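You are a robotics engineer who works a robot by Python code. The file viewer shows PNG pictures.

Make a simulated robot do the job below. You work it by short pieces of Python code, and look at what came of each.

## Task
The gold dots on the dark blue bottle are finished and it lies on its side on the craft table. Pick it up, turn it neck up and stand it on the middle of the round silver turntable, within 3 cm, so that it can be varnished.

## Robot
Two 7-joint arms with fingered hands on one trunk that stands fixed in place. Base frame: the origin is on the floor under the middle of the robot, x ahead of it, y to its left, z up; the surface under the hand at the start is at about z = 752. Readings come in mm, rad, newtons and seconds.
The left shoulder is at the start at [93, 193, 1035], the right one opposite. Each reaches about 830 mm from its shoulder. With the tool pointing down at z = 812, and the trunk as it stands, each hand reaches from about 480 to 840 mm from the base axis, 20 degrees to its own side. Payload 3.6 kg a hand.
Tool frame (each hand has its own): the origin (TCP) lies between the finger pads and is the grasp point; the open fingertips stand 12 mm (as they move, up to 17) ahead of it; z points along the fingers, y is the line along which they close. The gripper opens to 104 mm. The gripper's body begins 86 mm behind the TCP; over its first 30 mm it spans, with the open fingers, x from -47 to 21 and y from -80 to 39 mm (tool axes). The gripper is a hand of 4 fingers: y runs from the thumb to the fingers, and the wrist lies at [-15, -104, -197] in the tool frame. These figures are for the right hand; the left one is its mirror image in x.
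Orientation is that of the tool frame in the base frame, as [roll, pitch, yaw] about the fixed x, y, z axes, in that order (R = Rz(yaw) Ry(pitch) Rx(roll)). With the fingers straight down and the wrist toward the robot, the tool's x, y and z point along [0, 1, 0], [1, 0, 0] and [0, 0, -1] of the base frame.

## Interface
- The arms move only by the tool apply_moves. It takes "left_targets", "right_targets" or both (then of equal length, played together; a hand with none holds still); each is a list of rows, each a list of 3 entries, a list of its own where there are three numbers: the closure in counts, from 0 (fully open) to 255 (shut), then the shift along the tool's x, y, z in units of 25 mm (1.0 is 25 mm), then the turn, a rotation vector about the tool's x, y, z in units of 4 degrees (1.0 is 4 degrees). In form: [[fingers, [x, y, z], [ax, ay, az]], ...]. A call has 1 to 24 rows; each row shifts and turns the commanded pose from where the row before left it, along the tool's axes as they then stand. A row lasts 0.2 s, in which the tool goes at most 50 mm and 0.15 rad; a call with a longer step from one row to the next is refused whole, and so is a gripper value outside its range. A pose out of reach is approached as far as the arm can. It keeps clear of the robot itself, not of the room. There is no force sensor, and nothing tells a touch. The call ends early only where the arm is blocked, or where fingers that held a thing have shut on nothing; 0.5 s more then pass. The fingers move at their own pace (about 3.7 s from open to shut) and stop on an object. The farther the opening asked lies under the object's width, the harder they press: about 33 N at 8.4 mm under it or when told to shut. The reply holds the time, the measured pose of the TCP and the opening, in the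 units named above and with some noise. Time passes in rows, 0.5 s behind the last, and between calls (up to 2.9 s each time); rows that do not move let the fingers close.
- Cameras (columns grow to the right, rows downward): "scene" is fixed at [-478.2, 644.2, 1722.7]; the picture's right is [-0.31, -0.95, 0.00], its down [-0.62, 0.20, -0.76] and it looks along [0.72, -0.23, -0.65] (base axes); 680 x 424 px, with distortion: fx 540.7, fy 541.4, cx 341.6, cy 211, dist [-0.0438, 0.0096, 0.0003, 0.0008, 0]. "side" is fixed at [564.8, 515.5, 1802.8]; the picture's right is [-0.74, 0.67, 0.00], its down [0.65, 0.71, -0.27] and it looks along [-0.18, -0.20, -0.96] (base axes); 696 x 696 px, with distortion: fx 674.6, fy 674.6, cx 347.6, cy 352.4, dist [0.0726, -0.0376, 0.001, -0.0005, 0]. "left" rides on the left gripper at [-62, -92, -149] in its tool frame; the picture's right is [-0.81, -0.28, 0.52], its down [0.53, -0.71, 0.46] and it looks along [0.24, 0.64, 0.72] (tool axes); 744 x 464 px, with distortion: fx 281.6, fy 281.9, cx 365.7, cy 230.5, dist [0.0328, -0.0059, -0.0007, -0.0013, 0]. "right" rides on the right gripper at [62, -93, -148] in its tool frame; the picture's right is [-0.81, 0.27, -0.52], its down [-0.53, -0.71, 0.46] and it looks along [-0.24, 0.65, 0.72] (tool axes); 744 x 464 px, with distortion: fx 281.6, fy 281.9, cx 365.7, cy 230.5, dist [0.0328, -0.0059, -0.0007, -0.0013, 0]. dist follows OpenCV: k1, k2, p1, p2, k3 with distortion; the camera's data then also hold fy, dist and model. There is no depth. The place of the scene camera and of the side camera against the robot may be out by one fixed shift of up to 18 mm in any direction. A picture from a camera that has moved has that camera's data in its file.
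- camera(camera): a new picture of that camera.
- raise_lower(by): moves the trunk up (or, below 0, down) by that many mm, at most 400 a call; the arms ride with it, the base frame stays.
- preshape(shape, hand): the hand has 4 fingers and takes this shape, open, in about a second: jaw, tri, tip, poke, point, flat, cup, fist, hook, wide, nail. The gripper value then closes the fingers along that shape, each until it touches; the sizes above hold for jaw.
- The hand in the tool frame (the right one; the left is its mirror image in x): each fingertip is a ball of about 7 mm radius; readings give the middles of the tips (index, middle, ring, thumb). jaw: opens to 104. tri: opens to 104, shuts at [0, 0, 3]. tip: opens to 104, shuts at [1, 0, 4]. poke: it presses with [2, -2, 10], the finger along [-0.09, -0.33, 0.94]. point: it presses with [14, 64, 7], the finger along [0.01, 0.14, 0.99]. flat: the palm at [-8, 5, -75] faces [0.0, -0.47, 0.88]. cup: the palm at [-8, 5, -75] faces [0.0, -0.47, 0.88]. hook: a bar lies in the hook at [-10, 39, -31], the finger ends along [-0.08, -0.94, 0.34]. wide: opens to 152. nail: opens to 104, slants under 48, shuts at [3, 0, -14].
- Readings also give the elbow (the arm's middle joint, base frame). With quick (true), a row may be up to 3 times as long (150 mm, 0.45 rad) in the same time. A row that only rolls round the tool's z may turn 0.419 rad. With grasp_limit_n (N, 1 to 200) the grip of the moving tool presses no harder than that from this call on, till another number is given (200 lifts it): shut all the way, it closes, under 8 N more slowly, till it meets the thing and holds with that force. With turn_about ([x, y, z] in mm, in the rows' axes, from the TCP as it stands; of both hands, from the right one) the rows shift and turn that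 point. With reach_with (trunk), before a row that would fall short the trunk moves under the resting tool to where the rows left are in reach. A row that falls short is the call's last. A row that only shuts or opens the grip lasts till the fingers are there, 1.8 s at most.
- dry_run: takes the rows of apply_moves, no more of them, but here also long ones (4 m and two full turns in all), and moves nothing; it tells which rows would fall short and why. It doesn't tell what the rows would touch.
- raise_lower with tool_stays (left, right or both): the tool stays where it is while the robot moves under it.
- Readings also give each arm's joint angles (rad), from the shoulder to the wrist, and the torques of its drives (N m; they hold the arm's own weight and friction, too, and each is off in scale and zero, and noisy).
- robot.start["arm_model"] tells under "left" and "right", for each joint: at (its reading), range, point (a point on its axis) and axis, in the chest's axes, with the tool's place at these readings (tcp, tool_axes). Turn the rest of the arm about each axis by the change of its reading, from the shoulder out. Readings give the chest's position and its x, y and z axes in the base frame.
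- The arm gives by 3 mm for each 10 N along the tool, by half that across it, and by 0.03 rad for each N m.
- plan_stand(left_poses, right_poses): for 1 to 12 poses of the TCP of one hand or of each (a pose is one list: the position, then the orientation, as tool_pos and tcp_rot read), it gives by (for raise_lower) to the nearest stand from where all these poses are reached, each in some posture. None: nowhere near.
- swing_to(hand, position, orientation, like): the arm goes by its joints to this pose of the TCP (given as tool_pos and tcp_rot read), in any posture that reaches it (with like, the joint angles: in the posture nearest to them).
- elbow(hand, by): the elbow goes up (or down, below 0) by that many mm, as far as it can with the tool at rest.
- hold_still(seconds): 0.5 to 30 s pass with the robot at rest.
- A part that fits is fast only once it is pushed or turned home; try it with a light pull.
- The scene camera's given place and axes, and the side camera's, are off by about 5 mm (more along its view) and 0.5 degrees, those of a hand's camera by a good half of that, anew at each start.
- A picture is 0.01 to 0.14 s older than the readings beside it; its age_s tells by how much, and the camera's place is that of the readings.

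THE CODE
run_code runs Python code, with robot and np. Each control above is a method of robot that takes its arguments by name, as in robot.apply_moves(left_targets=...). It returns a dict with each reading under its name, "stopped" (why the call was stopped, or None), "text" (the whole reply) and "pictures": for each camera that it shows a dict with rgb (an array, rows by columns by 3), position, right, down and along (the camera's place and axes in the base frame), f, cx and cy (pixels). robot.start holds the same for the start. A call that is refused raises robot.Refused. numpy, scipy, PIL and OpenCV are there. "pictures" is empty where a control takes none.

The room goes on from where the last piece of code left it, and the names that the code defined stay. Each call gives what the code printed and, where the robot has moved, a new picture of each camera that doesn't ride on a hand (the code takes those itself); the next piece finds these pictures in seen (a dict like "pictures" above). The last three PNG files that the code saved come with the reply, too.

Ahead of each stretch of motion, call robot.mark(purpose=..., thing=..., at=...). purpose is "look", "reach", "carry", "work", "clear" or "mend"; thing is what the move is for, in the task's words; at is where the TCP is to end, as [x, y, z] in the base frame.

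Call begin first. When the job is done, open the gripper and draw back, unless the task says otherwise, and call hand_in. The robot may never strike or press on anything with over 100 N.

Request:
begin()

```text
The code runs in /workdir/runs/start0.
time: 0.0
left_tool_pos: [336.8, 457.1, 1014.4]
left_tcp_rot: [-3.141, -0.001, 1.57]
left_finger_gap: 103.7
left_shape: jaw
left_fingertips: [[-6.8, 58.2, 3.3], [11.4, 58.6, 4.8], [27.9, 60.4, -0.4], [-0.5, -59.2, 1.8]]
left_joint angles: [0.319, 1.257, 1.302, 2.063, 1.56, -1.939, 0.202]
left_joint torques: [3.22, 8.91, 3.0, 1.18, -0.06, 0.97, 0.03]
left_elbow: [80.4, 499.3, 968.4]
right_tool_pos: [541.2, 57.6, 1009.9]
right_tcp_rot: [-3.141, 0.001, 1.57]
right_finger_gap: 103.5
right_shape: jaw
right_fingertips: [[5.9, 58.7, 3.0], [-10.8, 59.0, 4.2], [-27.5, 58.9, 0.4], [-1.3, -58.6, 1.9]]
right_joint angles: [2.585, 0.234, -1.475, 1.653, -1.822, 1.625, -1.742]
right_joint torques: [15.65, 0.6, 7.37, -1.97, -0.7, -0.06, 0.09]
right_elbow: [381.4, -236.7, 1154.0]
trunk travel left (down, up): [-263.0, 273.0]
chest position: [76.9, -0.1, 1046.3]
chest axes: [[0.808, 0.0003, -0.5892], [-0.0004, 1.0, 0.0], [0.5892, 0.0002, 0.808]]
at 0 s; pictures: scene, side
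```

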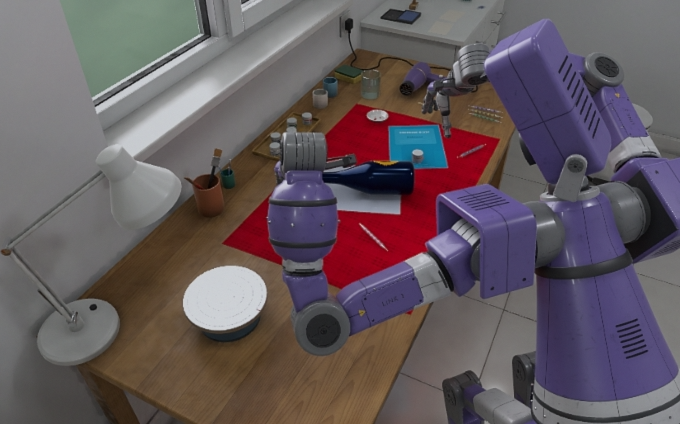

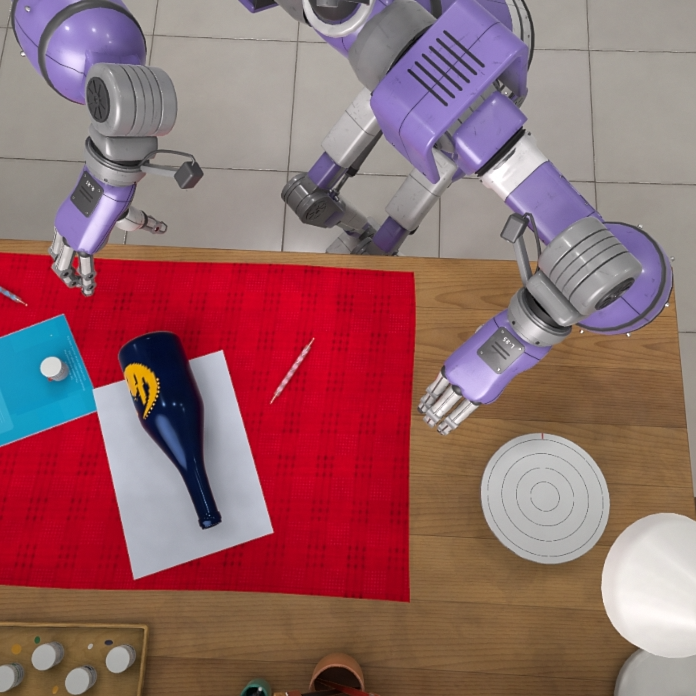

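```python
import numpy as np, cv2, json
from PIL import Image
s=robot.start
print(s.keys())
for k,v in s['pictures'].items():
    print(k,{a:(b if a!='rgb' else b.shape) for a,b in v.items()})
print(s['arm_model'])
P={}
for c in ['scene','side','left','right']:
    r=robot.camera(camera=c)
    P[c]=r['pictures'][c]
    print(c,{a:(b if a!='rgb' else b.shape) for a,b in P[c].items()})
Image.fromarray(P['scene']['rgb']).resize((2040,1272),Image.LANCZOS).save('scene0.png')
Image.fromarray(P['side']['rgb']).resize((1392,1392),Image.LANCZOS).save('side0.png')
Image.fromarray(P['left']['rgb']).resize((1488,928),Image.LANCZOS).save('left0.png')
Image.fromarray(P['right']['rgb']).resize((1488,928),Image.LANCZOS).save('right0.png')
```

```text
dict_keys(['stopped', 'text', 'time', 'left_tool_pos', 'left_tcp_rot', 'left_finger_gap', 'left_shape', 'left_fingertips', 'left_joint angles', 'left_joint torques', 'left_elbow', 'right_tool_pos', 'right_tcp_rot', 'right_finger_gap', 'right_shape', 'right_fingertips', 'right_joint angles', 'right_joint torques', 'right_elbow', 'trunk travel left (down, up)', 'chest position', 'chest axes', 'pictures', 'arm_model'])
scene {'position': array([-478.2,  644.2, 1722.7]), 'right': array([-0.3077, -0.9515,  0.    ]), 'down': array([-0.622 ,  0.2012, -0.7567]), 'along': array([ 0.72  , -0.2329, -0.6538]), 'f': 540.7, 'cx': 341.6, 'cy': 211.0, 'fy': 541.4, 'dist': array([-0.0438,  0.0096,  0.0003,  0.0008,  0.    ]), 'model': 'radial', 'age_s': 0.073, 'rgb': (424, 680, 3)}
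right {'position': array([ 447.1,  118.5, 1158. ]), 'right': array([ 0.2752, -0.8101,  0.5178]), 'down': array([-0.7135, -0.533 , -0.4548]), 'along': array([ 0.6444, -0.2443, -0.7246]), 'f': 281.6, 'cx': 365.7, 'cy': 230.5, 'fy': 281.9, 'dist': array([ 0.0328, -0.0059, -0.0007, -0.0013,  0.    ]), 'model': 'radial', 'age_s': 0.034, 'rgb': (464, 744, 3)}
left {'position': array([ 243.1,  395.1, 1162.5]), 'right': array([-0.2755, -0.8105, -0.5169]), 'down': array([-0.7139,  0.5325, -0.4546]), 'along': array([ 0.6437,  0.2438, -0.7254]), 'f': 281.6, 'cx': 365.7, 'cy': 230.5, 'fy': 281.9, 'dist': array([ 0.0328, -0.0059, -0.0007, -0.0013,  0.    ]), 'model': 'radial', 'age_s': 0.036, 'rgb': (464, 744, 3)}
side {'position': array([ 564.8,  515.5, 1802.8]), 'right': array([-0.7395,  0.6732,  0.    ]), 'down': array([ 0.6483,  0.7121, -0.2695]), 'along': array([-0.1814, -0.1993, -0.963 ]), 'f': 674.6, 'cx': 347.6, 'cy': 352.4, 'fy': 674.6, 'dist': array([ 0.0726, -0.0376,  0.001 , -0.0005,  0.    ]), 'model': 'radial', 'age_s': 0.083, 'rgb': (696, 696, 3)}
{'left': {'at': [0.31992, 1.25699, 1.30219, 2.0635, 1.5612, -1.93871, 0.20246], 'range': [[-1.15192, 2.96706], [-0.40143, 2.56563], [-2.56563, 2.56563], [0.03491, 2.51327], [-2.86234, 2.86234], [-2.00713, 2.00713], [-3.00197, 3.00197]], 'point': [[20.0, 124.6, 0.0], [20.0, 192.6, 0.0], [29.1, 281.6, -27.4], [49.2, 498.1, -63.6], [44.0, 509.3, 32.3], [28.7, 472.5, 224.0], [81.4, 472.5, 208.0]], 'axis': [[0.0, -1.0, 0.0], [0.9493, 0.0, 0.3144], [-0.097, -0.9512, 0.293], [0.9946, -0.0819, 0.0635], [0.078, 0.1878, -0.9791], [-0.0587, -0.9795, -0.1925], [-0.9567, 0.0001, 0.2912]], 'slides': [False, False, False, False, False, False, False], 'tcp': [229.3, 457.5, 126.1], 'tool_axes': [[0.0001, 1.0, 0.0001], [0.8083, -0.0002, 0.5888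], [0.5888, 0.0, -0.8083]]}, 'right': {'at': [2.58536, 0.23475, -1.47445, 1.65352, -1.82212, 1.6249, -1.74201], 'range': [[-1.15192, 2.96706], [-0.40143, 2.56563], [-2.56563, 2.56563], [0.03491, 2.51327], [-2.86234, 2.86234], [-2.00713, 2.00713], [-3.00197, 3.00197]], 'point': [[20.0, -124.6, 0.0], [20.0, -192.6, 0.0], [68.1, -214.4, 77.3], [181.4, -236.9, 264.9], [196.2, -150.7, 306.0], [195.8, 42.0, 340.9], [248.5, 42.0, 324.9]], 'axis': [[0.0, -1.0, 0.0], [0.8493, 0.0, -0.528], [0.5135, -0.2325, 0.826], [-0.8571, -0.0936, 0.5065], [-0.002, 0.984, 0.1783], [-0.2858, 0.1703, -0.943], [0.957, -0.0004, -0.2901]], 'slides': [False, False, False, False, False, False, False], 'tcp': [396.5, 56.9, 243.2], 'tool_axes': [[0.0004, 1.0, -0.0001], [0.8076, -0.0002, 0.5897], [0.5897, -0.0003, -0.8076]]}}
scene {'position': array([-478.2,  644.2, 1722.7]), 'right': array([-0.3077, -0.9515,  0.    ]), 'down': array([-0.622 ,  0.2012, -0.7567]), 'along': array([ 0.72  , -0.2329, -0.6538]), 'f': 540.7, 'cx': 341.6, 'cy': 211.0, 'fy': 541.4, 'dist': array([-0.0438,  0.0096,  0.0003,  0.0008,  0.    ]), 'model': 'radial', 'age_s': 0.073, 'rgb': (424, 680, 3)}
side {'position': array([ 564.8,  515.5, 1802.8]), 'right': array([-0.7395,  0.6732,  0.    ]), 'down': array([ 0.6483,  0.7121, -0.2695]), 'along': array([-0.1814, -0.1993, -0.963 ]), 'f': 674.6, 'cx': 347.6, 'cy': 352.4, 'fy': 674.6, 'dist': array([ 0.0726, -0.0376,  0.001 , -0.0005,  0.    ]), 'model': 'radial', 'age_s': 0.083, 'rgb': (696, 696, 3)}
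left {'position': array([ 243.1,  395.1, 1162.5]), 'right': array([-0.2755, -0.8105, -0.5169]), 'down': array([-0.7139,  0.5325, -0.4546]), 'along': array([ 0.6437,  0.2438, -0.7254]), 'f': 281.6, 'cx': 365.7, 'cy': 230.5, 'fy': 281.9, 'dist': array([ 0.0328, -0.0059, -0.0007, -0.0013,  0.    ]), 'model': 'radial', 'age_s': 0.036, 'rgb': (464, 744, 3)}
right {'position': array([ 447.1,  118.5, 1158. ]), 'right': array([ 0.2752, -0.8101,  0.5178]), 'down': array([-0.7135, -0.533 , -0.4548]), 'along': array([ 0.6444, -0.2443, -0.7246]), 'f': 281.6, 'cx': 365.7, 'cy': 230.5, 'fy': 281.9, 'dist': array([ 0.0328, -0.0059, -0.0007, -0.0013,  0.    ]), 'model': 'radial', 'age_s': 0.034, 'rgb': (464, 744, 3)}
at 0 s; pictures: side0.png, left0.png, right0.png
```

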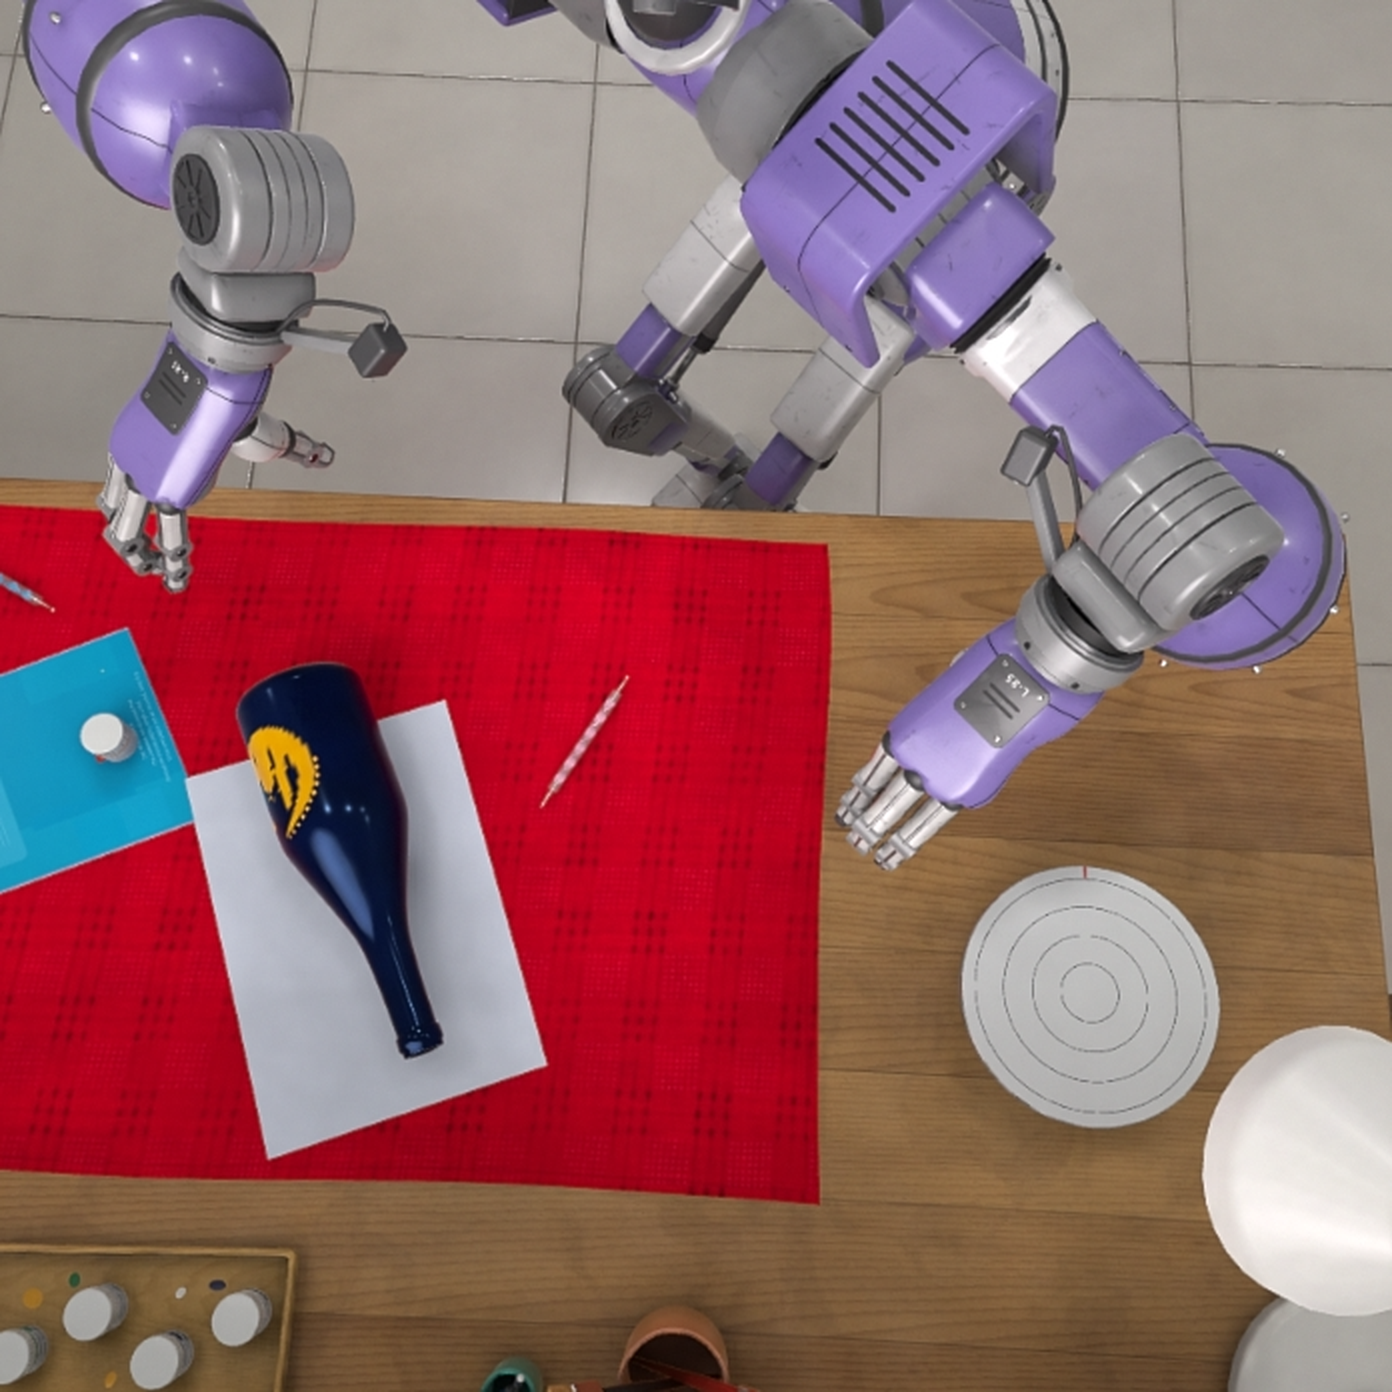

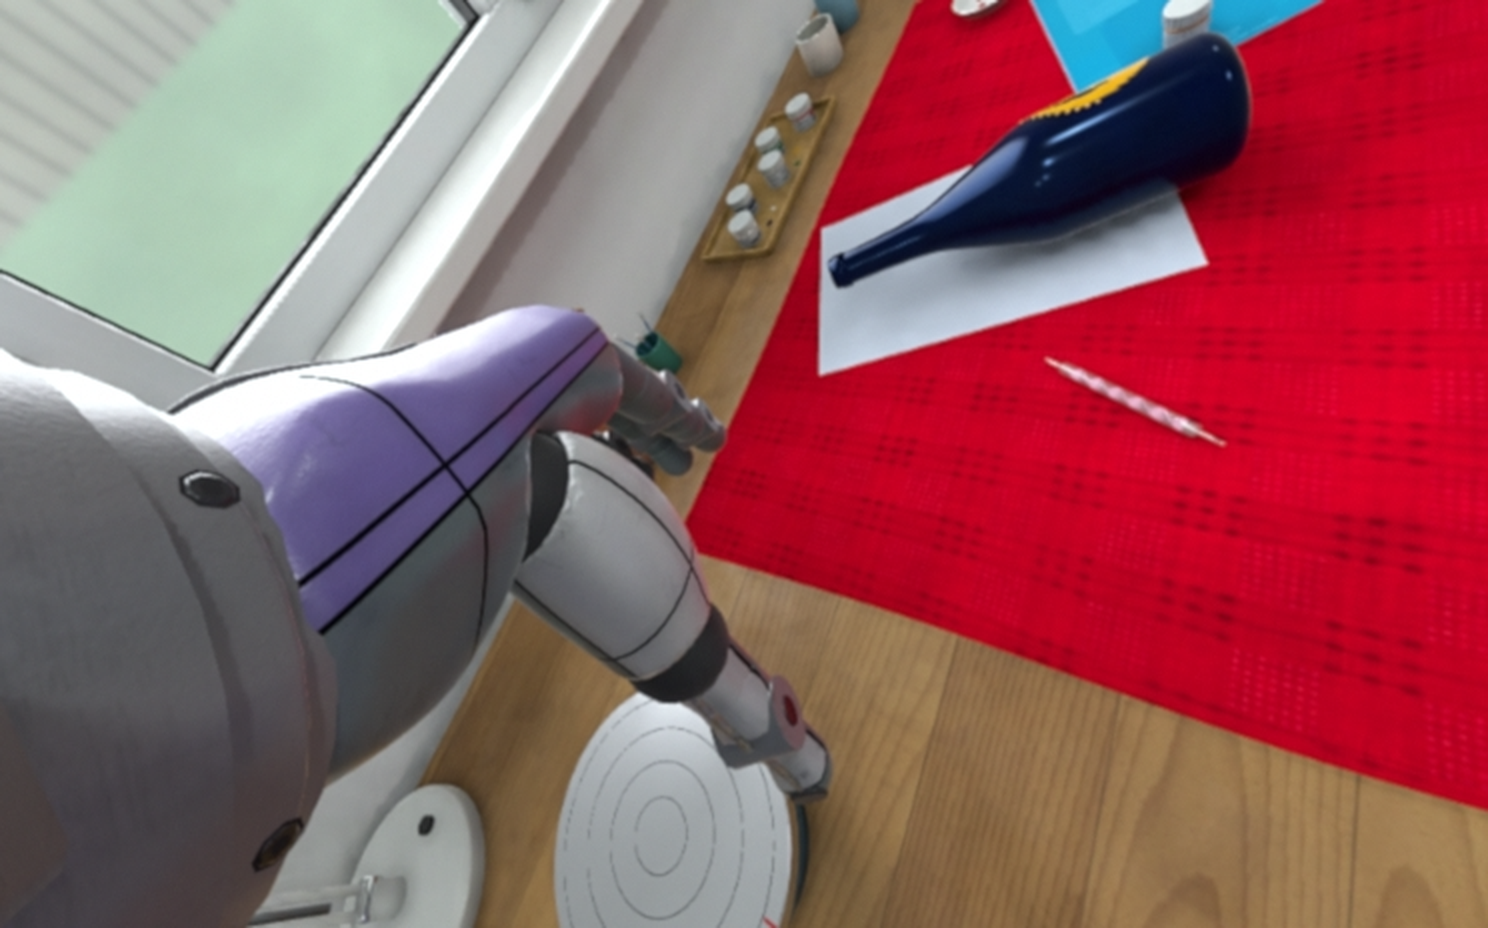

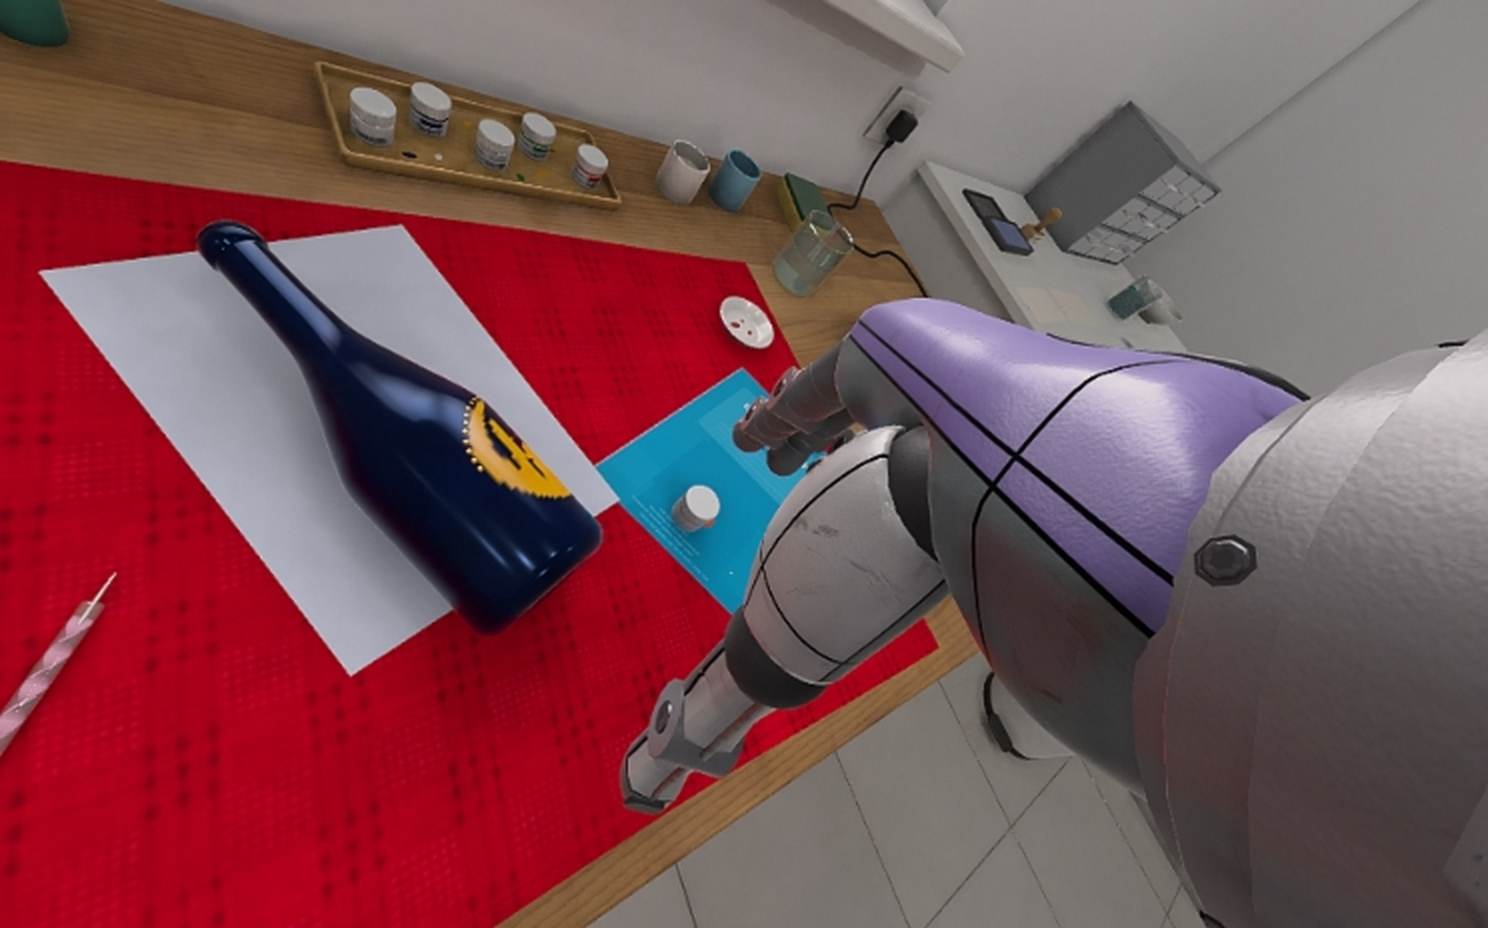

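View /workdir/runs/start0/scene0.png

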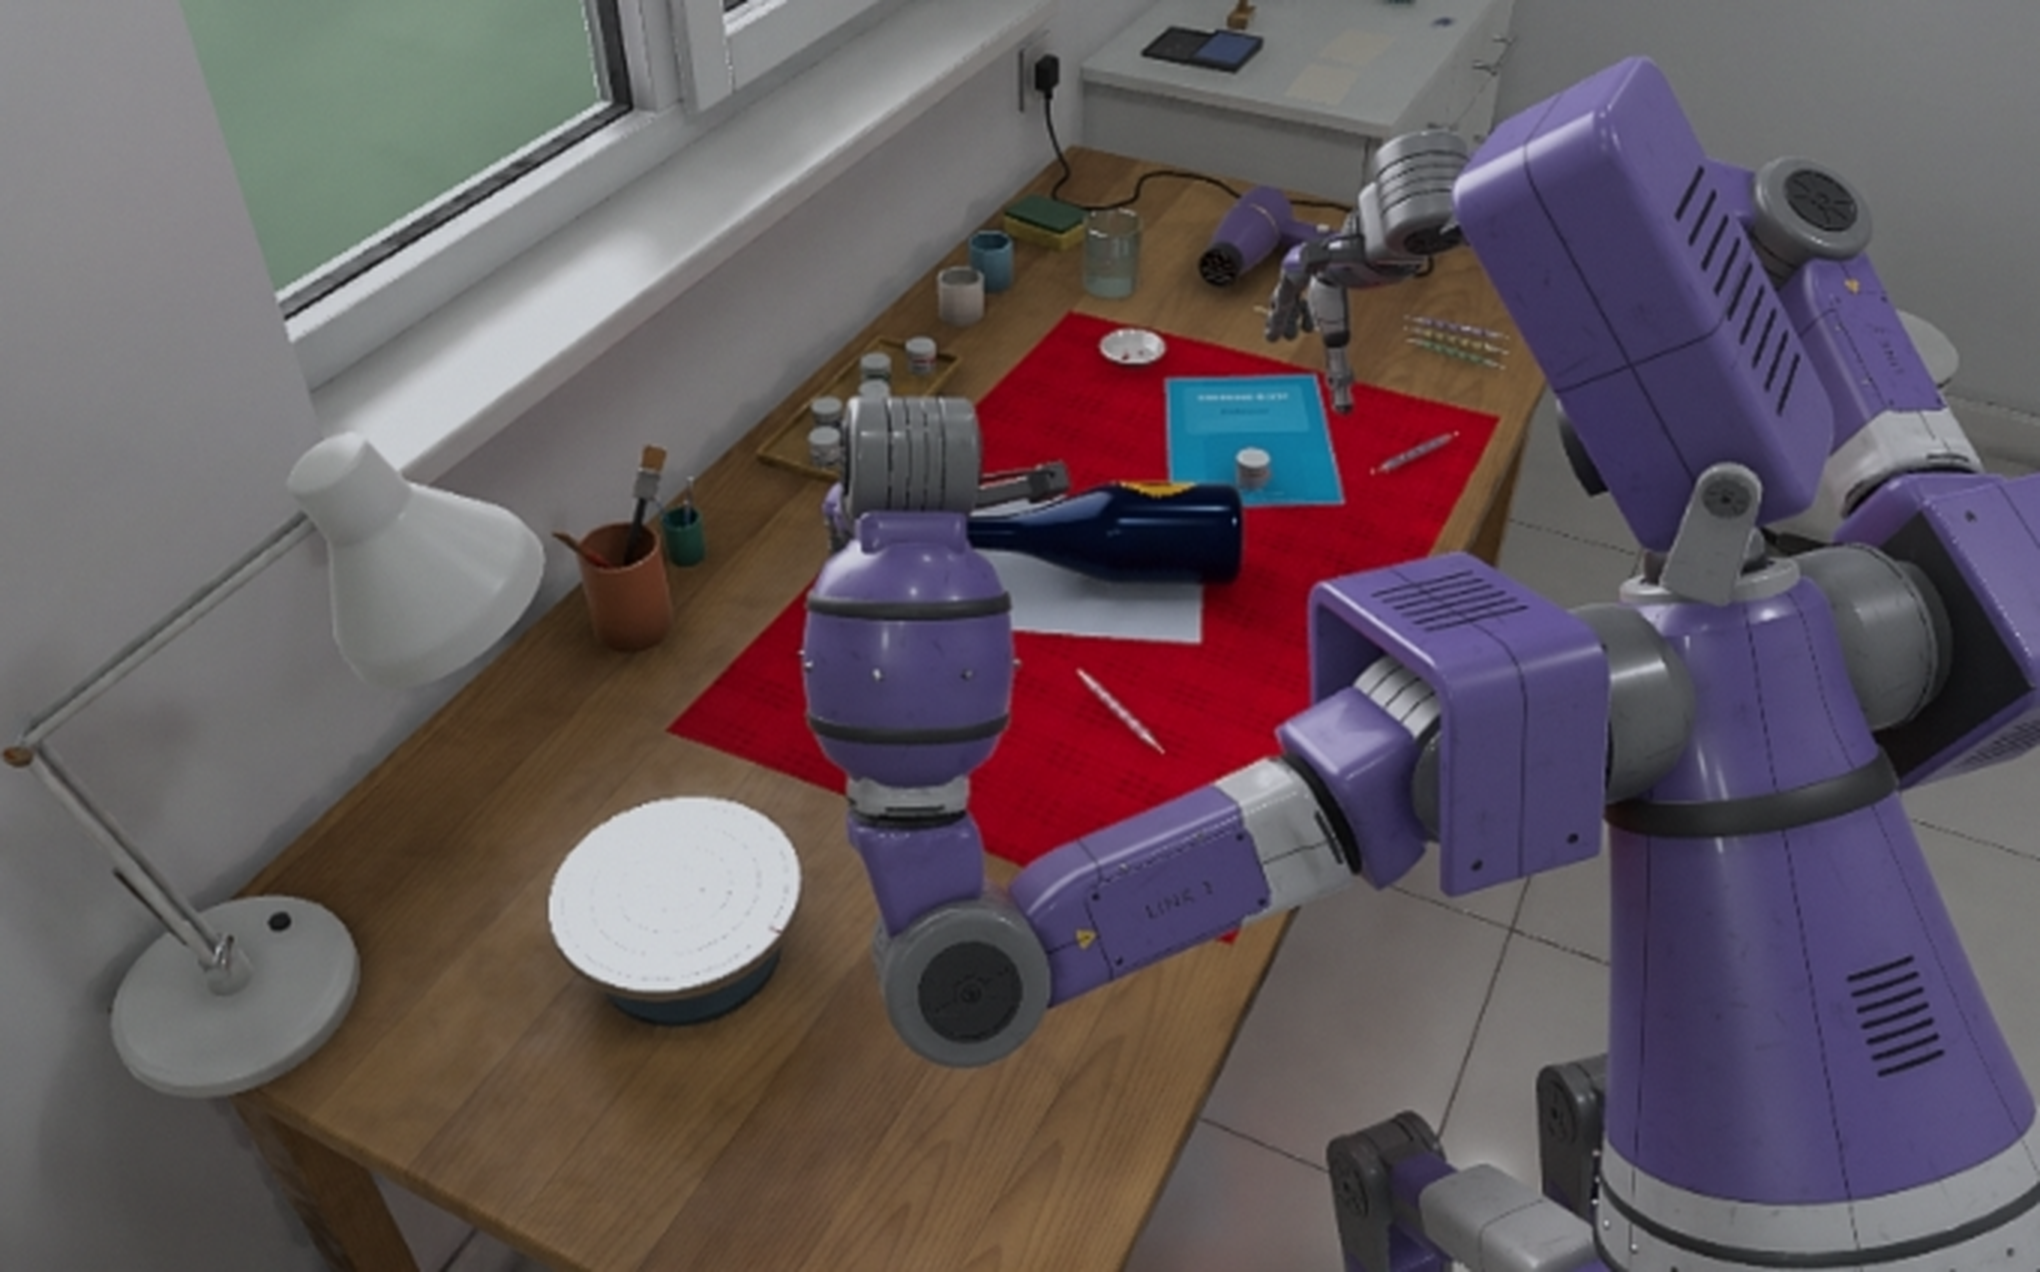

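```python
from scipy.spatial.transform import Rotation as Ro
from scipy.optimize import least_squares
np.set_printoptions(precision=3,suppress=True,linewidth=160)
def K(c): return np.array([[c['f'],0,c['cx']],[0,c['fy'],c['cy']],[0,0,1.]])
def Rc(c): return np.array([c['right'],c['down'],c['along']])
def ray(c,uv):
    n=cv2.undistortPoints(np.array([[uv]],float),K(c),np.array(c['dist'],float))[0,0]
    d=Rc(c).T@np.array([n[0],n[1],1]); return np.array(c['position']),d/np.linalg.norm(d)
def proj(c,X):
    X=np.atleast_2d(np.array(X,float)); Y=(X-c['position'])@Rc(c).T
    return cv2.projectPoints(Y,np.zeros(3),np.zeros(3),K(c),np.array(c['dist'],float))[0][:,0]
def onz(c,uv,z):
    o,d=ray(c,uv); return o+d*(z-o[2])/d[2]
def tri(obs):
    A=np.zeros((3,3));b=np.zeros(3);rs=[]
    for c,uv in obs:
        o,d=ray(c,uv);M=np.eye(3)-np.outer(d,d);A+=M;b+=M@o;rs.append((o,M))
    X=np.linalg.solve(A,b); return X,[round(float(np.linalg.norm(M@(X-o))),1) for o,M in rs]
sc={'scene':3,'side':2,'left':2,'right':2}
def U(c,p): return ((p[0]+.5)/sc[c]-.5,(p[1]+.5)/sc[c]-.5)
pts={
'p1':{'side':(444,700),'left':(1208,264),'right':(352,675),'scene':(1200,642)},
'p2':{'side':(547,1064),'left':(819,376),'right':(39,272)},
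'p3':{'side':(268,1160),'left':(822,228),'right':(403,225)},
'p4':{'side':(186,778),'right':(620,501)},
'clothFL':{'side':(820,1204),'scene':(667,730)},
'pen1':{'side':(542,807),'left':(1046,359),'right':(115,573),'scene':(1078,670)},
'pen2':{'side':(628,676),'left':(1225,444),'scene':(1164,753)},
'tt':{'side':(1090,993),'left':(661,836),'scene':(676,891)},
'ttmark':{'side':(1085,872),'left':(770,922),'scene':(776,931)},
'pot':{'side':(103,735),'right':(702,501),'scene':(1253,459),'left':(1187,8)},
'bk':{'side':(129,629),'scene':(1344,502)},
'bk2':{'right':(744,368),'scene':(1166,378)},
'clothFR':{'right':(747,263),'scene':(1070,311)},
'clothNR':{'right':(939,648),'scene':(1498,416)},
'jar1':{'side':(238,1318),'left':(741,222),'right':(372,103),'scene':(824,438)},
'jar2':{'side':(157,1362),'left':(739,195),'right':(431,97),'scene':(826,407)},
}
for n,o in pts.items():
    X,e=tri([(P[c],U(c,p)) for c,p in o.items()])
    print(n,X,e,{c:onz(P[c],U(c,p),752).round(0)[:2] for c,p in o.items()})
```

```text
p1 [512.63  154.114 761.849] [7.0, 6.2, 6.2, 7.0] {'side': array([514., 158.]), 'left': array([514., 144.]), 'right': array([512., 149.]), 'scene': array([531., 151.])}
p2 [637.168 422.554 750.155] [6.5, 6.7, 1.7] {'side': array([637., 429.]), 'left': array([638., 416.]), 'right': array([634., 420.])}
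p3 [829.509 334.115 751.827] [8.3, 8.1, 1.8] {'side': array([829., 343.]), 'left': array([834., 326.]), 'right': array([827., 333.])}
p4 [707.616  62.596 739.52 ] [3.5, 3.5] {'side': array([704.,  71.]), 'right': array([702.,  61.])}
clothFL [553.    632.983 764.463] [2.4, 2.4] {'side': array([553., 637.]), 'scene': array([566., 630.])}
pen1 [512.521 271.942 761.649] [8.0, 6.7, 4.8, 5.5] {'side': array([513., 278.]), 'left': array([517., 263.]), 'right': array([511., 271.]), 'scene': array([530., 269.])}
pen2 [391.288 241.768 769.715] [5.8, 6.6, 1.2] {'side': array([391., 243.]), 'left': array([395., 228.]), 'scene': array([409., 235.])}
tt [318.654 650.327 820.638] [6.5, 6.7, 3.7] {'side': array([298., 666.]), 'left': array([333., 692.]), 'scene': array([385., 650.])}
ttmark [258.982 588.824 823.562] [6.8, 6.9, 3.3] {'side': array([234., 601.]), 'left': array([262., 620.]), 'scene': array([322., 584.])}
pot [722.783  10.831 789.775] [6.9, 5.5, 8.5, 7.8] {'side': array([731.,  -1.]), 'right': array([747.,  -5.]), 'scene': array([784., -14.]), 'left': array([763., -32.])}
bk [661.469 -52.605 771.274] [3.3, 3.3] {'side': array([664., -59.]), 'scene': array([686., -71.])}
bk2 [956.928   8.691 744.69 ] [8.7, 8.7] {'right': array([936.,   8.]), 'scene': array([960.,  14.])}
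clothFR [1161.774   56.146  728.25 ] [6.1, 6.1] {'right': array([1111.,   60.]), 'scene': array([1134.,   67.])}
clothNR [ 711.559 -252.467  803.145] [0.0, 0.0] {'right': array([ 750., -306.]), 'scene': array([ 778., -302.])}
jar1 [898.48  409.432 785.799] [6.5, 10.3, 4.0, 8.5] {'side': array([907., 412.]), 'left': array([955., 400.]), 'right': array([933., 432.]), 'scene': array([961., 405.])}
jar2 [954.934 393.99  784.984] [6.8, 10.8, 3.8, 9.3] {'side': array([965., 397.]), 'left': array([1015.,  382.]), 'right': array([993., 414.]), 'scene': array([1019.,  390.])}
at 0 s; pictures: none, as the robot has not moved
```

```python
import copy
cams=['scene','side','left','right']
flat=['p1','p2','p3','p4','clothFL','clothFR','clothNR']
names=list(pts)
def mk(x):
    C={}
    sh=x[24:27]
    for i,c in enumerate(cams):
        d=x[6*i:6*i+6]; q=dict(P[c]); R=Ro.from_rotvec(d[3:]).as_matrix()
        q['position']=P[c]['position']+d[:3]+(sh if i<2 else 0)
        for a in ['right','down','along']: q[a]=R@P[c][a]
        C[c]=q
    return C
def res(x):
    C=mk(x); r=[]
    X=x[28:].reshape(-1,3)
    for n,Xi in zip(names,X):
        for c,p in pts[n].items():
            r+=list((proj(C[c],Xi)[0]-U(c,p))/0.6)
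        if n in flat: r.append((Xi[2]-x[27])/0.5)
    for i in range(4):
        k=1 if i<2 else 0.55
        r+=list(x[6*i:6*i+3]/(4*k))+list(x[6*i+3:6*i+6]/(0.006*k))
    r+=list(x[24:27]/10); r.append((x[27]-753)/3)
    return np.array(r)
x0=np.r_[np.zeros(27),753,np.concatenate([tri([(P[c],U(c,p)) for c,p in pts[n].items()])[0] for n in names])]
sol=least_squares(res,x0,loss='soft_l1',x_scale='jac')
x=sol.x; print(x[:24].reshape(4,6),x[24:28],np.sqrt(np.mean(sol.fun**2)))
C=mk(x)
for n,Xi in zip(names,x[28:].reshape(-1,3)):
    print(n,Xi,[ (proj(C[c],Xi)[0]-U(c,p)).round(1).tolist() for c,p in pts[n].items()])
def Rt(rpy): return Ro.from_euler('xyz',rpy).as_matrix()
def draw(c,Xs,name,scale=3,box=None,lines=None):
    im=np.array(Image.fromarray(c['rgb']).resize((c['rgb'].shape[1]*scale,c['rgb'].shape[0]*scale),Image.LANCZOS))
    if len(Xs):
        for uv in proj(c,Xs):
            cv2.circle(im,tuple(np.round((uv+.5)*scale-.5).astype(int).tolist()),2,(0,255,0),-1)
    if box: im=im[box[1]*scale:box[3]*scale,box[0]*scale:box[2]*scale]
    Image.fromarray(im).save(name)
tips=[]
for h in ['left','right']:
    R=Rt(s[h+'_tcp_rot']); tips+= [np.array(s[h+'_tool_pos'])+R@np.array(t) for t in s[h+'_fingertips']]
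draw(C['side'],tips,'a.png',3,(0,150,560,480)); draw(C['scene'],tips,'b.png',5,(380,30,520,160))
```

```text
[[ 0.177  1.447  0.268  0.003  0.002 -0.009]
 [-0.34  -2.022 -0.971 -0.007 -0.    -0.001]
 [-0.959  1.545 -0.035 -0.     0.001  0.004]
 [ 1.024 -1.317 -0.621  0.001 -0.001  0.   ]] [ -1.021  -2.891  -4.671 754.824] 0.41914739111528104
p1 [512.591 148.06  754.83 ] [[0.3, 0.2], [-0.0, -0.2], [0.1, -0.0], [0.3, 0.1]]
p2 [634.663 417.735 754.743] [[0.2, 0.1], [0.5, -0.5], [-0.1, -0.1]]
p3 [826.096 330.801 754.853] [[-0.2, -0.1], [0.2, 0.6], [-0.0, -0.2]]
p4 [701.667  61.033 754.825] [[0.0, 0.0], [0.0, 0.0]]
clothFL [552.237 623.203 754.88 ] [[-0.2, -0.0], [-0.2, 0.3]]
pen1 [511.649 267.539 758.447] [[-0.1, -0.3], [-0.3, 0.2], [0.1, 0.2], [-0.6, -0.5]]
pen2 [391.5   233.437 759.038] [[-0.1, 0.2], [0.2, 0.3], [-0.1, -0.6]]
tt [315.793 643.868 820.364] [[0.3, -0.1], [0.0, -0.2], [0.0, 0.1]]
ttmark [256.757 583.191 822.099] [[-0.1, 0.1], [0.0, 0.1], [0.0, -0.1]]
pot [724.138   3.645 783.321] [[-0.0, 0.2], [-0.1, 0.6], [-0.2, -0.0], [-0.1, -0.3]]
bk [661.105 -69.126 756.157] [[-0.1, -0.2], [-0.4, 0.2]]
bk2 [938.183   7.537 751.414] [[0.0, -0.1], [0.1, 0.1]]
clothFR [1107.629   60.291  754.811] [[-0.1, -0.0], [0.1, -0.2]]
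clothNR [ 748.743 -302.146  754.869] [[-0.2, -0.3], [0.8, 0.2]]
jar1 [892.437 403.934 787.49 ] [[0.1, -0.1], [-0.3, 0.1], [0.3, -0.0], [0.1, -0.1]]
jar2 [948.054 388.478 786.862] [[-0.1, -0.1], [-0.4, 0.1], [0.0, 0.0], [0.2, 0.1]]
at 0 s; pictures: a.png, b.png
```

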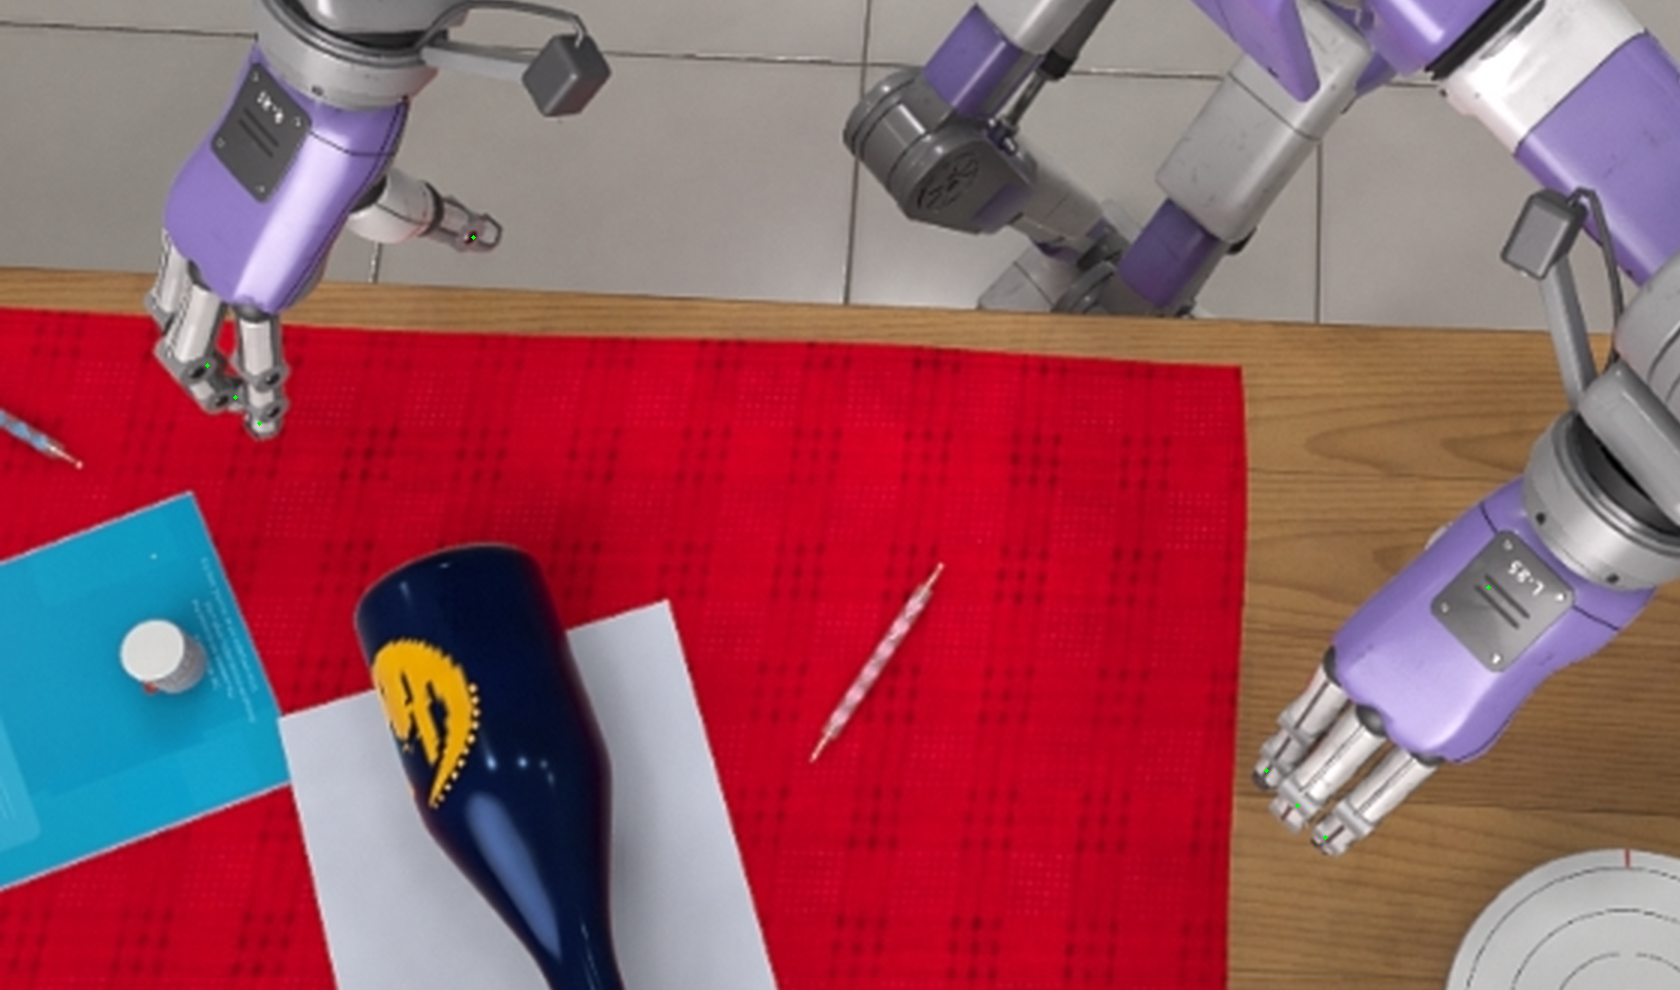

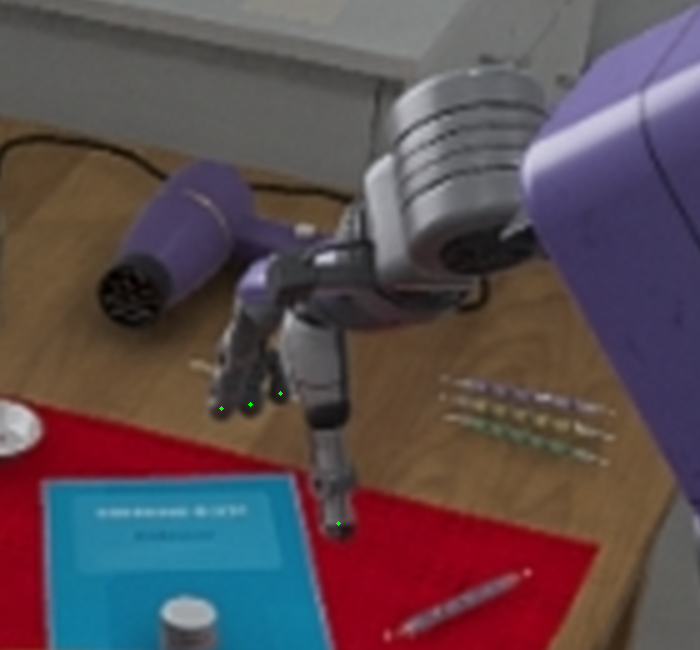

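```python
from scipy import ndimage as ndi
seeds={'side':(165,390),'left':(560,85),'right':(220,245),'scene':(385,180)}
masks={}
def bmask(rgb,seed,name):
    a=rgb.astype(float); r,g,b=a[...,0],a[...,1],a[...,2]
    m=((r<70)&(g<75)&(b<120)&(b>=r-25))|((r>120)&(g>80)&(b<60)&(g>0.55*r)&(b<0.3*g))
    m=ndi.binary_closing(m,iterations=2); m=ndi.binary_fill_holes(m); m=ndi.binary_opening(m,iterations=2)
    l,n=ndi.label(m); return l==l[seed[1],seed[0]]
ims=[]
for c in ['side','left','right']:
    m=bmask(P[c]['rgb'],seeds[c],c); masks[c]=m
    im=P[c]['rgb'].copy(); im[m^ndi.binary_erosion(m)]=(0,255,0)
    ys,xs=np.nonzero(m); cr=im[max(0,ys.min()-15):ys.max()+15,xs.min()-15:xs.max()+15]
    Image.fromarray(cr).resize((cr.shape[1]*4,cr.shape[0]*4),Image.NEAREST).save(c+'_m.png')
```

```text
at 0 s; pictures: side_m.png, left_m.png, right_m.png
```

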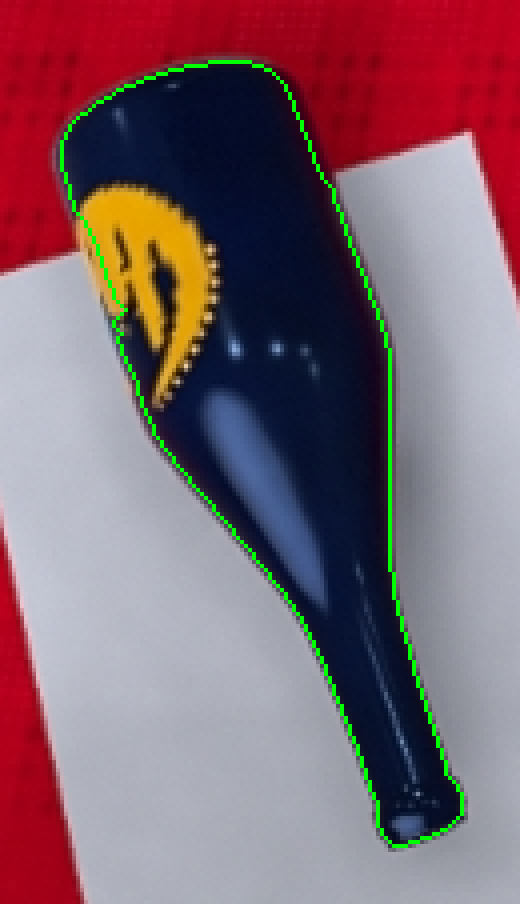

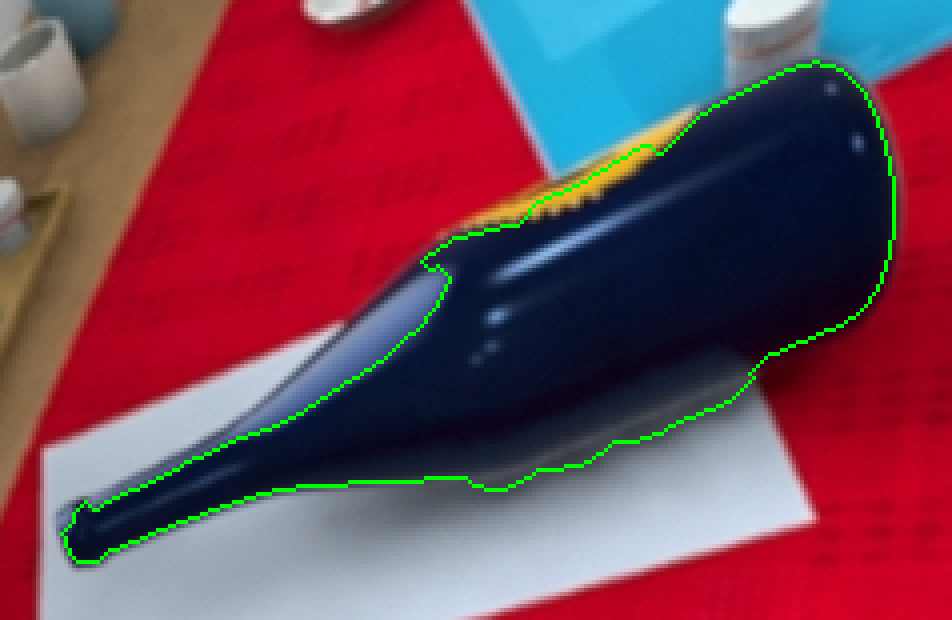

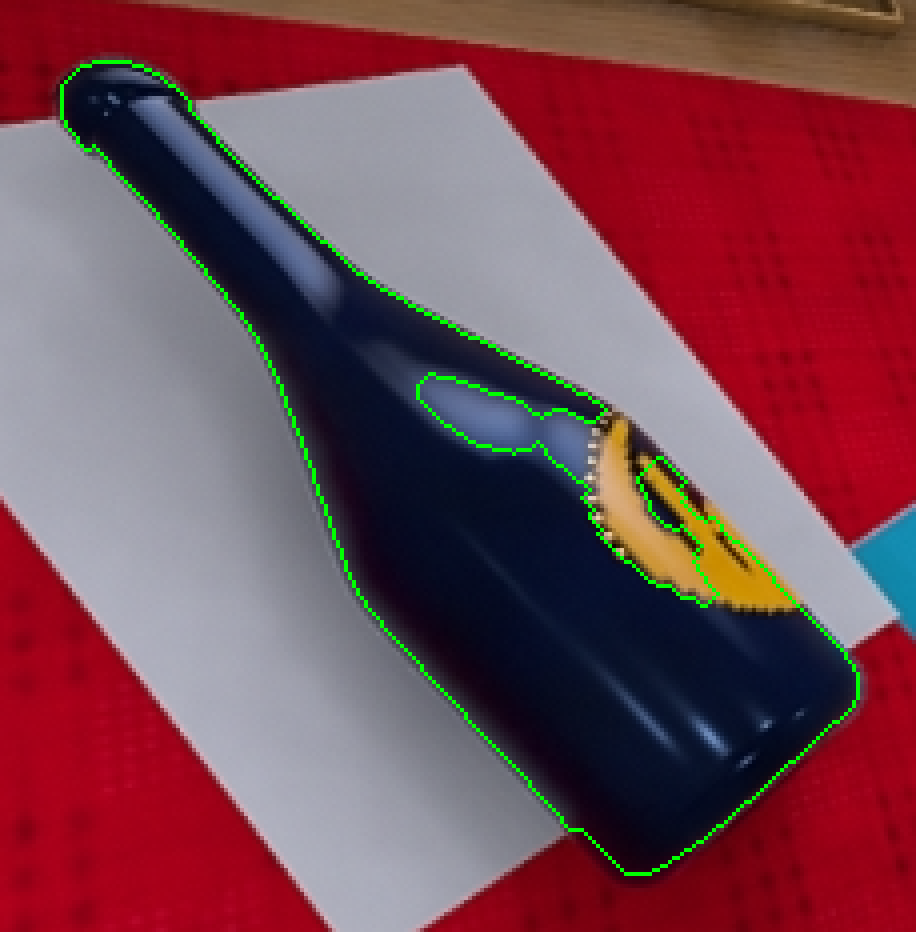

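```python
def prof(p):
    R,s1,s2,r2,r3,L,rl=p
    return np.array([[0,0],[0,R-5],[1.5,R-1.5],[5,R],[s1,R],[s2,r2],[L-13,r3],[L-11,rl],[L-2,rl],[L,rl-2],[L,0]])
def sdf(X,b,a,p):
    d=X-b; sx=d@a; r=np.linalg.norm(d-sx[...,None]*a,axis=-1); Q=np.stack([sx,r],-1); V=prof(p)
    best=np.full(sx.shape,1e9)
    for A,B in zip(V[:-1],V[1:]):
        t=np.clip(((Q-A)@(B-A))/((B-A)@(B-A)),0,1); best=np.minimum(best,np.linalg.norm(Q-A-t[...,None]*(B-A),axis=-1))
    ins=(sx>0)&(sx<p[5])&(r<np.interp(sx,V[1:-1,0],V[1:-1,1]))
    return np.where(ins,-best,best)
out={}
for c in ['side','left','right']:
    m=ndi.binary_dilation(masks[c])
    cs=max(cv2.findContours(m.astype(np.uint8),cv2.RETR_EXTERNAL,cv2.CHAIN_APPROX_NONE)[0],key=len)[:,0]
    out[c]=cs[::6].astype(float)
out['scene']=np.array([U('scene',p) for p in [(1242,530),(1238,492),(1236,575),(1210,484),(1120,483),(1060,501),(1000,517),(1000,549),(1060,567),(1120,581),(1210,582)]])
O=[];D=[]
for c in out:
    for uv in out[c]:
        o,d=ray(C[c],uv);O.append(o);D.append(d)
O=np.array(O);D=np.array(D)
def axis(yaw,pit): return np.array([np.cos(yaw)*np.cos(pit),np.sin(yaw)*np.cos(pit),np.sin(pit)])
def sil(O,D,b,a,p):
    t0=((b+a*140-O)*D).sum(1); T=t0[:,None]+np.arange(-160,160,2.)[None]
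    return sdf(O[:,None]+T[...,None]*D[:,None],b,a,p).min(1)
def rb(x): return sil(O,D,x[:3],axis(x[3],x[4]),x[5:])
b0=onz(C['side'],U('side',(297,685)),797); t0=onz(C['side'],U('side',(422,1050)),797); print(b0,t0,np.linalg.norm(t0-b0))
sb=least_squares(rb,np.r_[b0,np.arctan2(*(t0-b0)[[1,0]]),0,44,120,200,18,14,290,16],loss='cauchy',f_scale=1.0,x_scale='jac')
xb=sb.x; print(xb,np.degrees(xb[3:5]),np.median(abs(sb.fun)))
B0=xb[:3];A0=axis(xb[3],xb[4]);PR=xb[5:]
def bpts(b,a,p,n=24):
    u=np.cross(a,[0.3,0.2,1]);u/=np.linalg.norm(u);v=np.cross(a,u)
    return np.array([b+a*s_+r*(u*np.cos(t)+v*np.sin(t)) for s_,r in prof(p)[[3,4,5,8]] for t in np.linspace(0,2*np.pi,n,endpoint=False)])
draw(C['side'],bpts(B0,A0,PR),'a.png',4,(100,310,260,550)); draw(C['right'],bpts(B0,A0,PR),'b.png',4,(80,90,330,340)); draw(C['scene'],bpts(B0,A0,PR),'c.png',6,(290,140,440,220))
# turntable radius
TT=np.array([315.8,643.9,821.])
for p in [(962,990),(1219,1000),(1090,866),(1095,1128)]: print(np.linalg.norm(onz(C['side'],U('side',p),821)-TT))
# table edges
for p in [(0,480),(900,516),(1350,620),(1390,980)]: print('edge',onz(C['side'],U('side',p),752))
for p in [(240,895),(700,490),(1068,148),(235,1105),(560,1270),(1130,1265),(1295,915)]: print('edge',onz(C['scene'],U('scene',p),752))
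print('brush pot',tri([(C['side'],U('side',(675,1375))),(C['scene'],U('scene',(620,545)))]))
print('lamp',tri([(C['side'],U('side',(1345,1170))),(C['scene'],U('scene',(440,590)))]))
```

```text
[590.26   76.872 797.   ] [691.208 353.442 797.   ] 294.4162653300716
[592.334  81.62  802.843   1.229  -0.007  45.895 118.997 203.379  16.92   13.249 290.997  15.865] [70.419 -0.409] 0.8167782045004613
89.81060636948331
88.21010401160639
89.60057518769891
89.91613056721627
edge [ 661.768 -248.7    752.   ]
edge [129.048 280.373 752.   ]
edge [-71.839 590.023 752.   ]
edge [127.029 794.178 752.   ]
edge [479.096 967.866 752.   ]
edge [893.569 535.678 752.   ]
edge [1536.93   -89.666  752.   ]
edge [282.03 965.94 752.  ]
edge [ 91.027 764.871 752.   ]
edge [-18.548 422.253 752.   ]
edge [203.866 201.925 752.   ]
brush pot (array([689.848, 625.049, 853.762]), [2.3, 2.3])
lamp (array([ 356.341,  743.448, 1094.126]), [0.8, 0.8])
at 0 s; pictures: a.png, b.png, c.png
```

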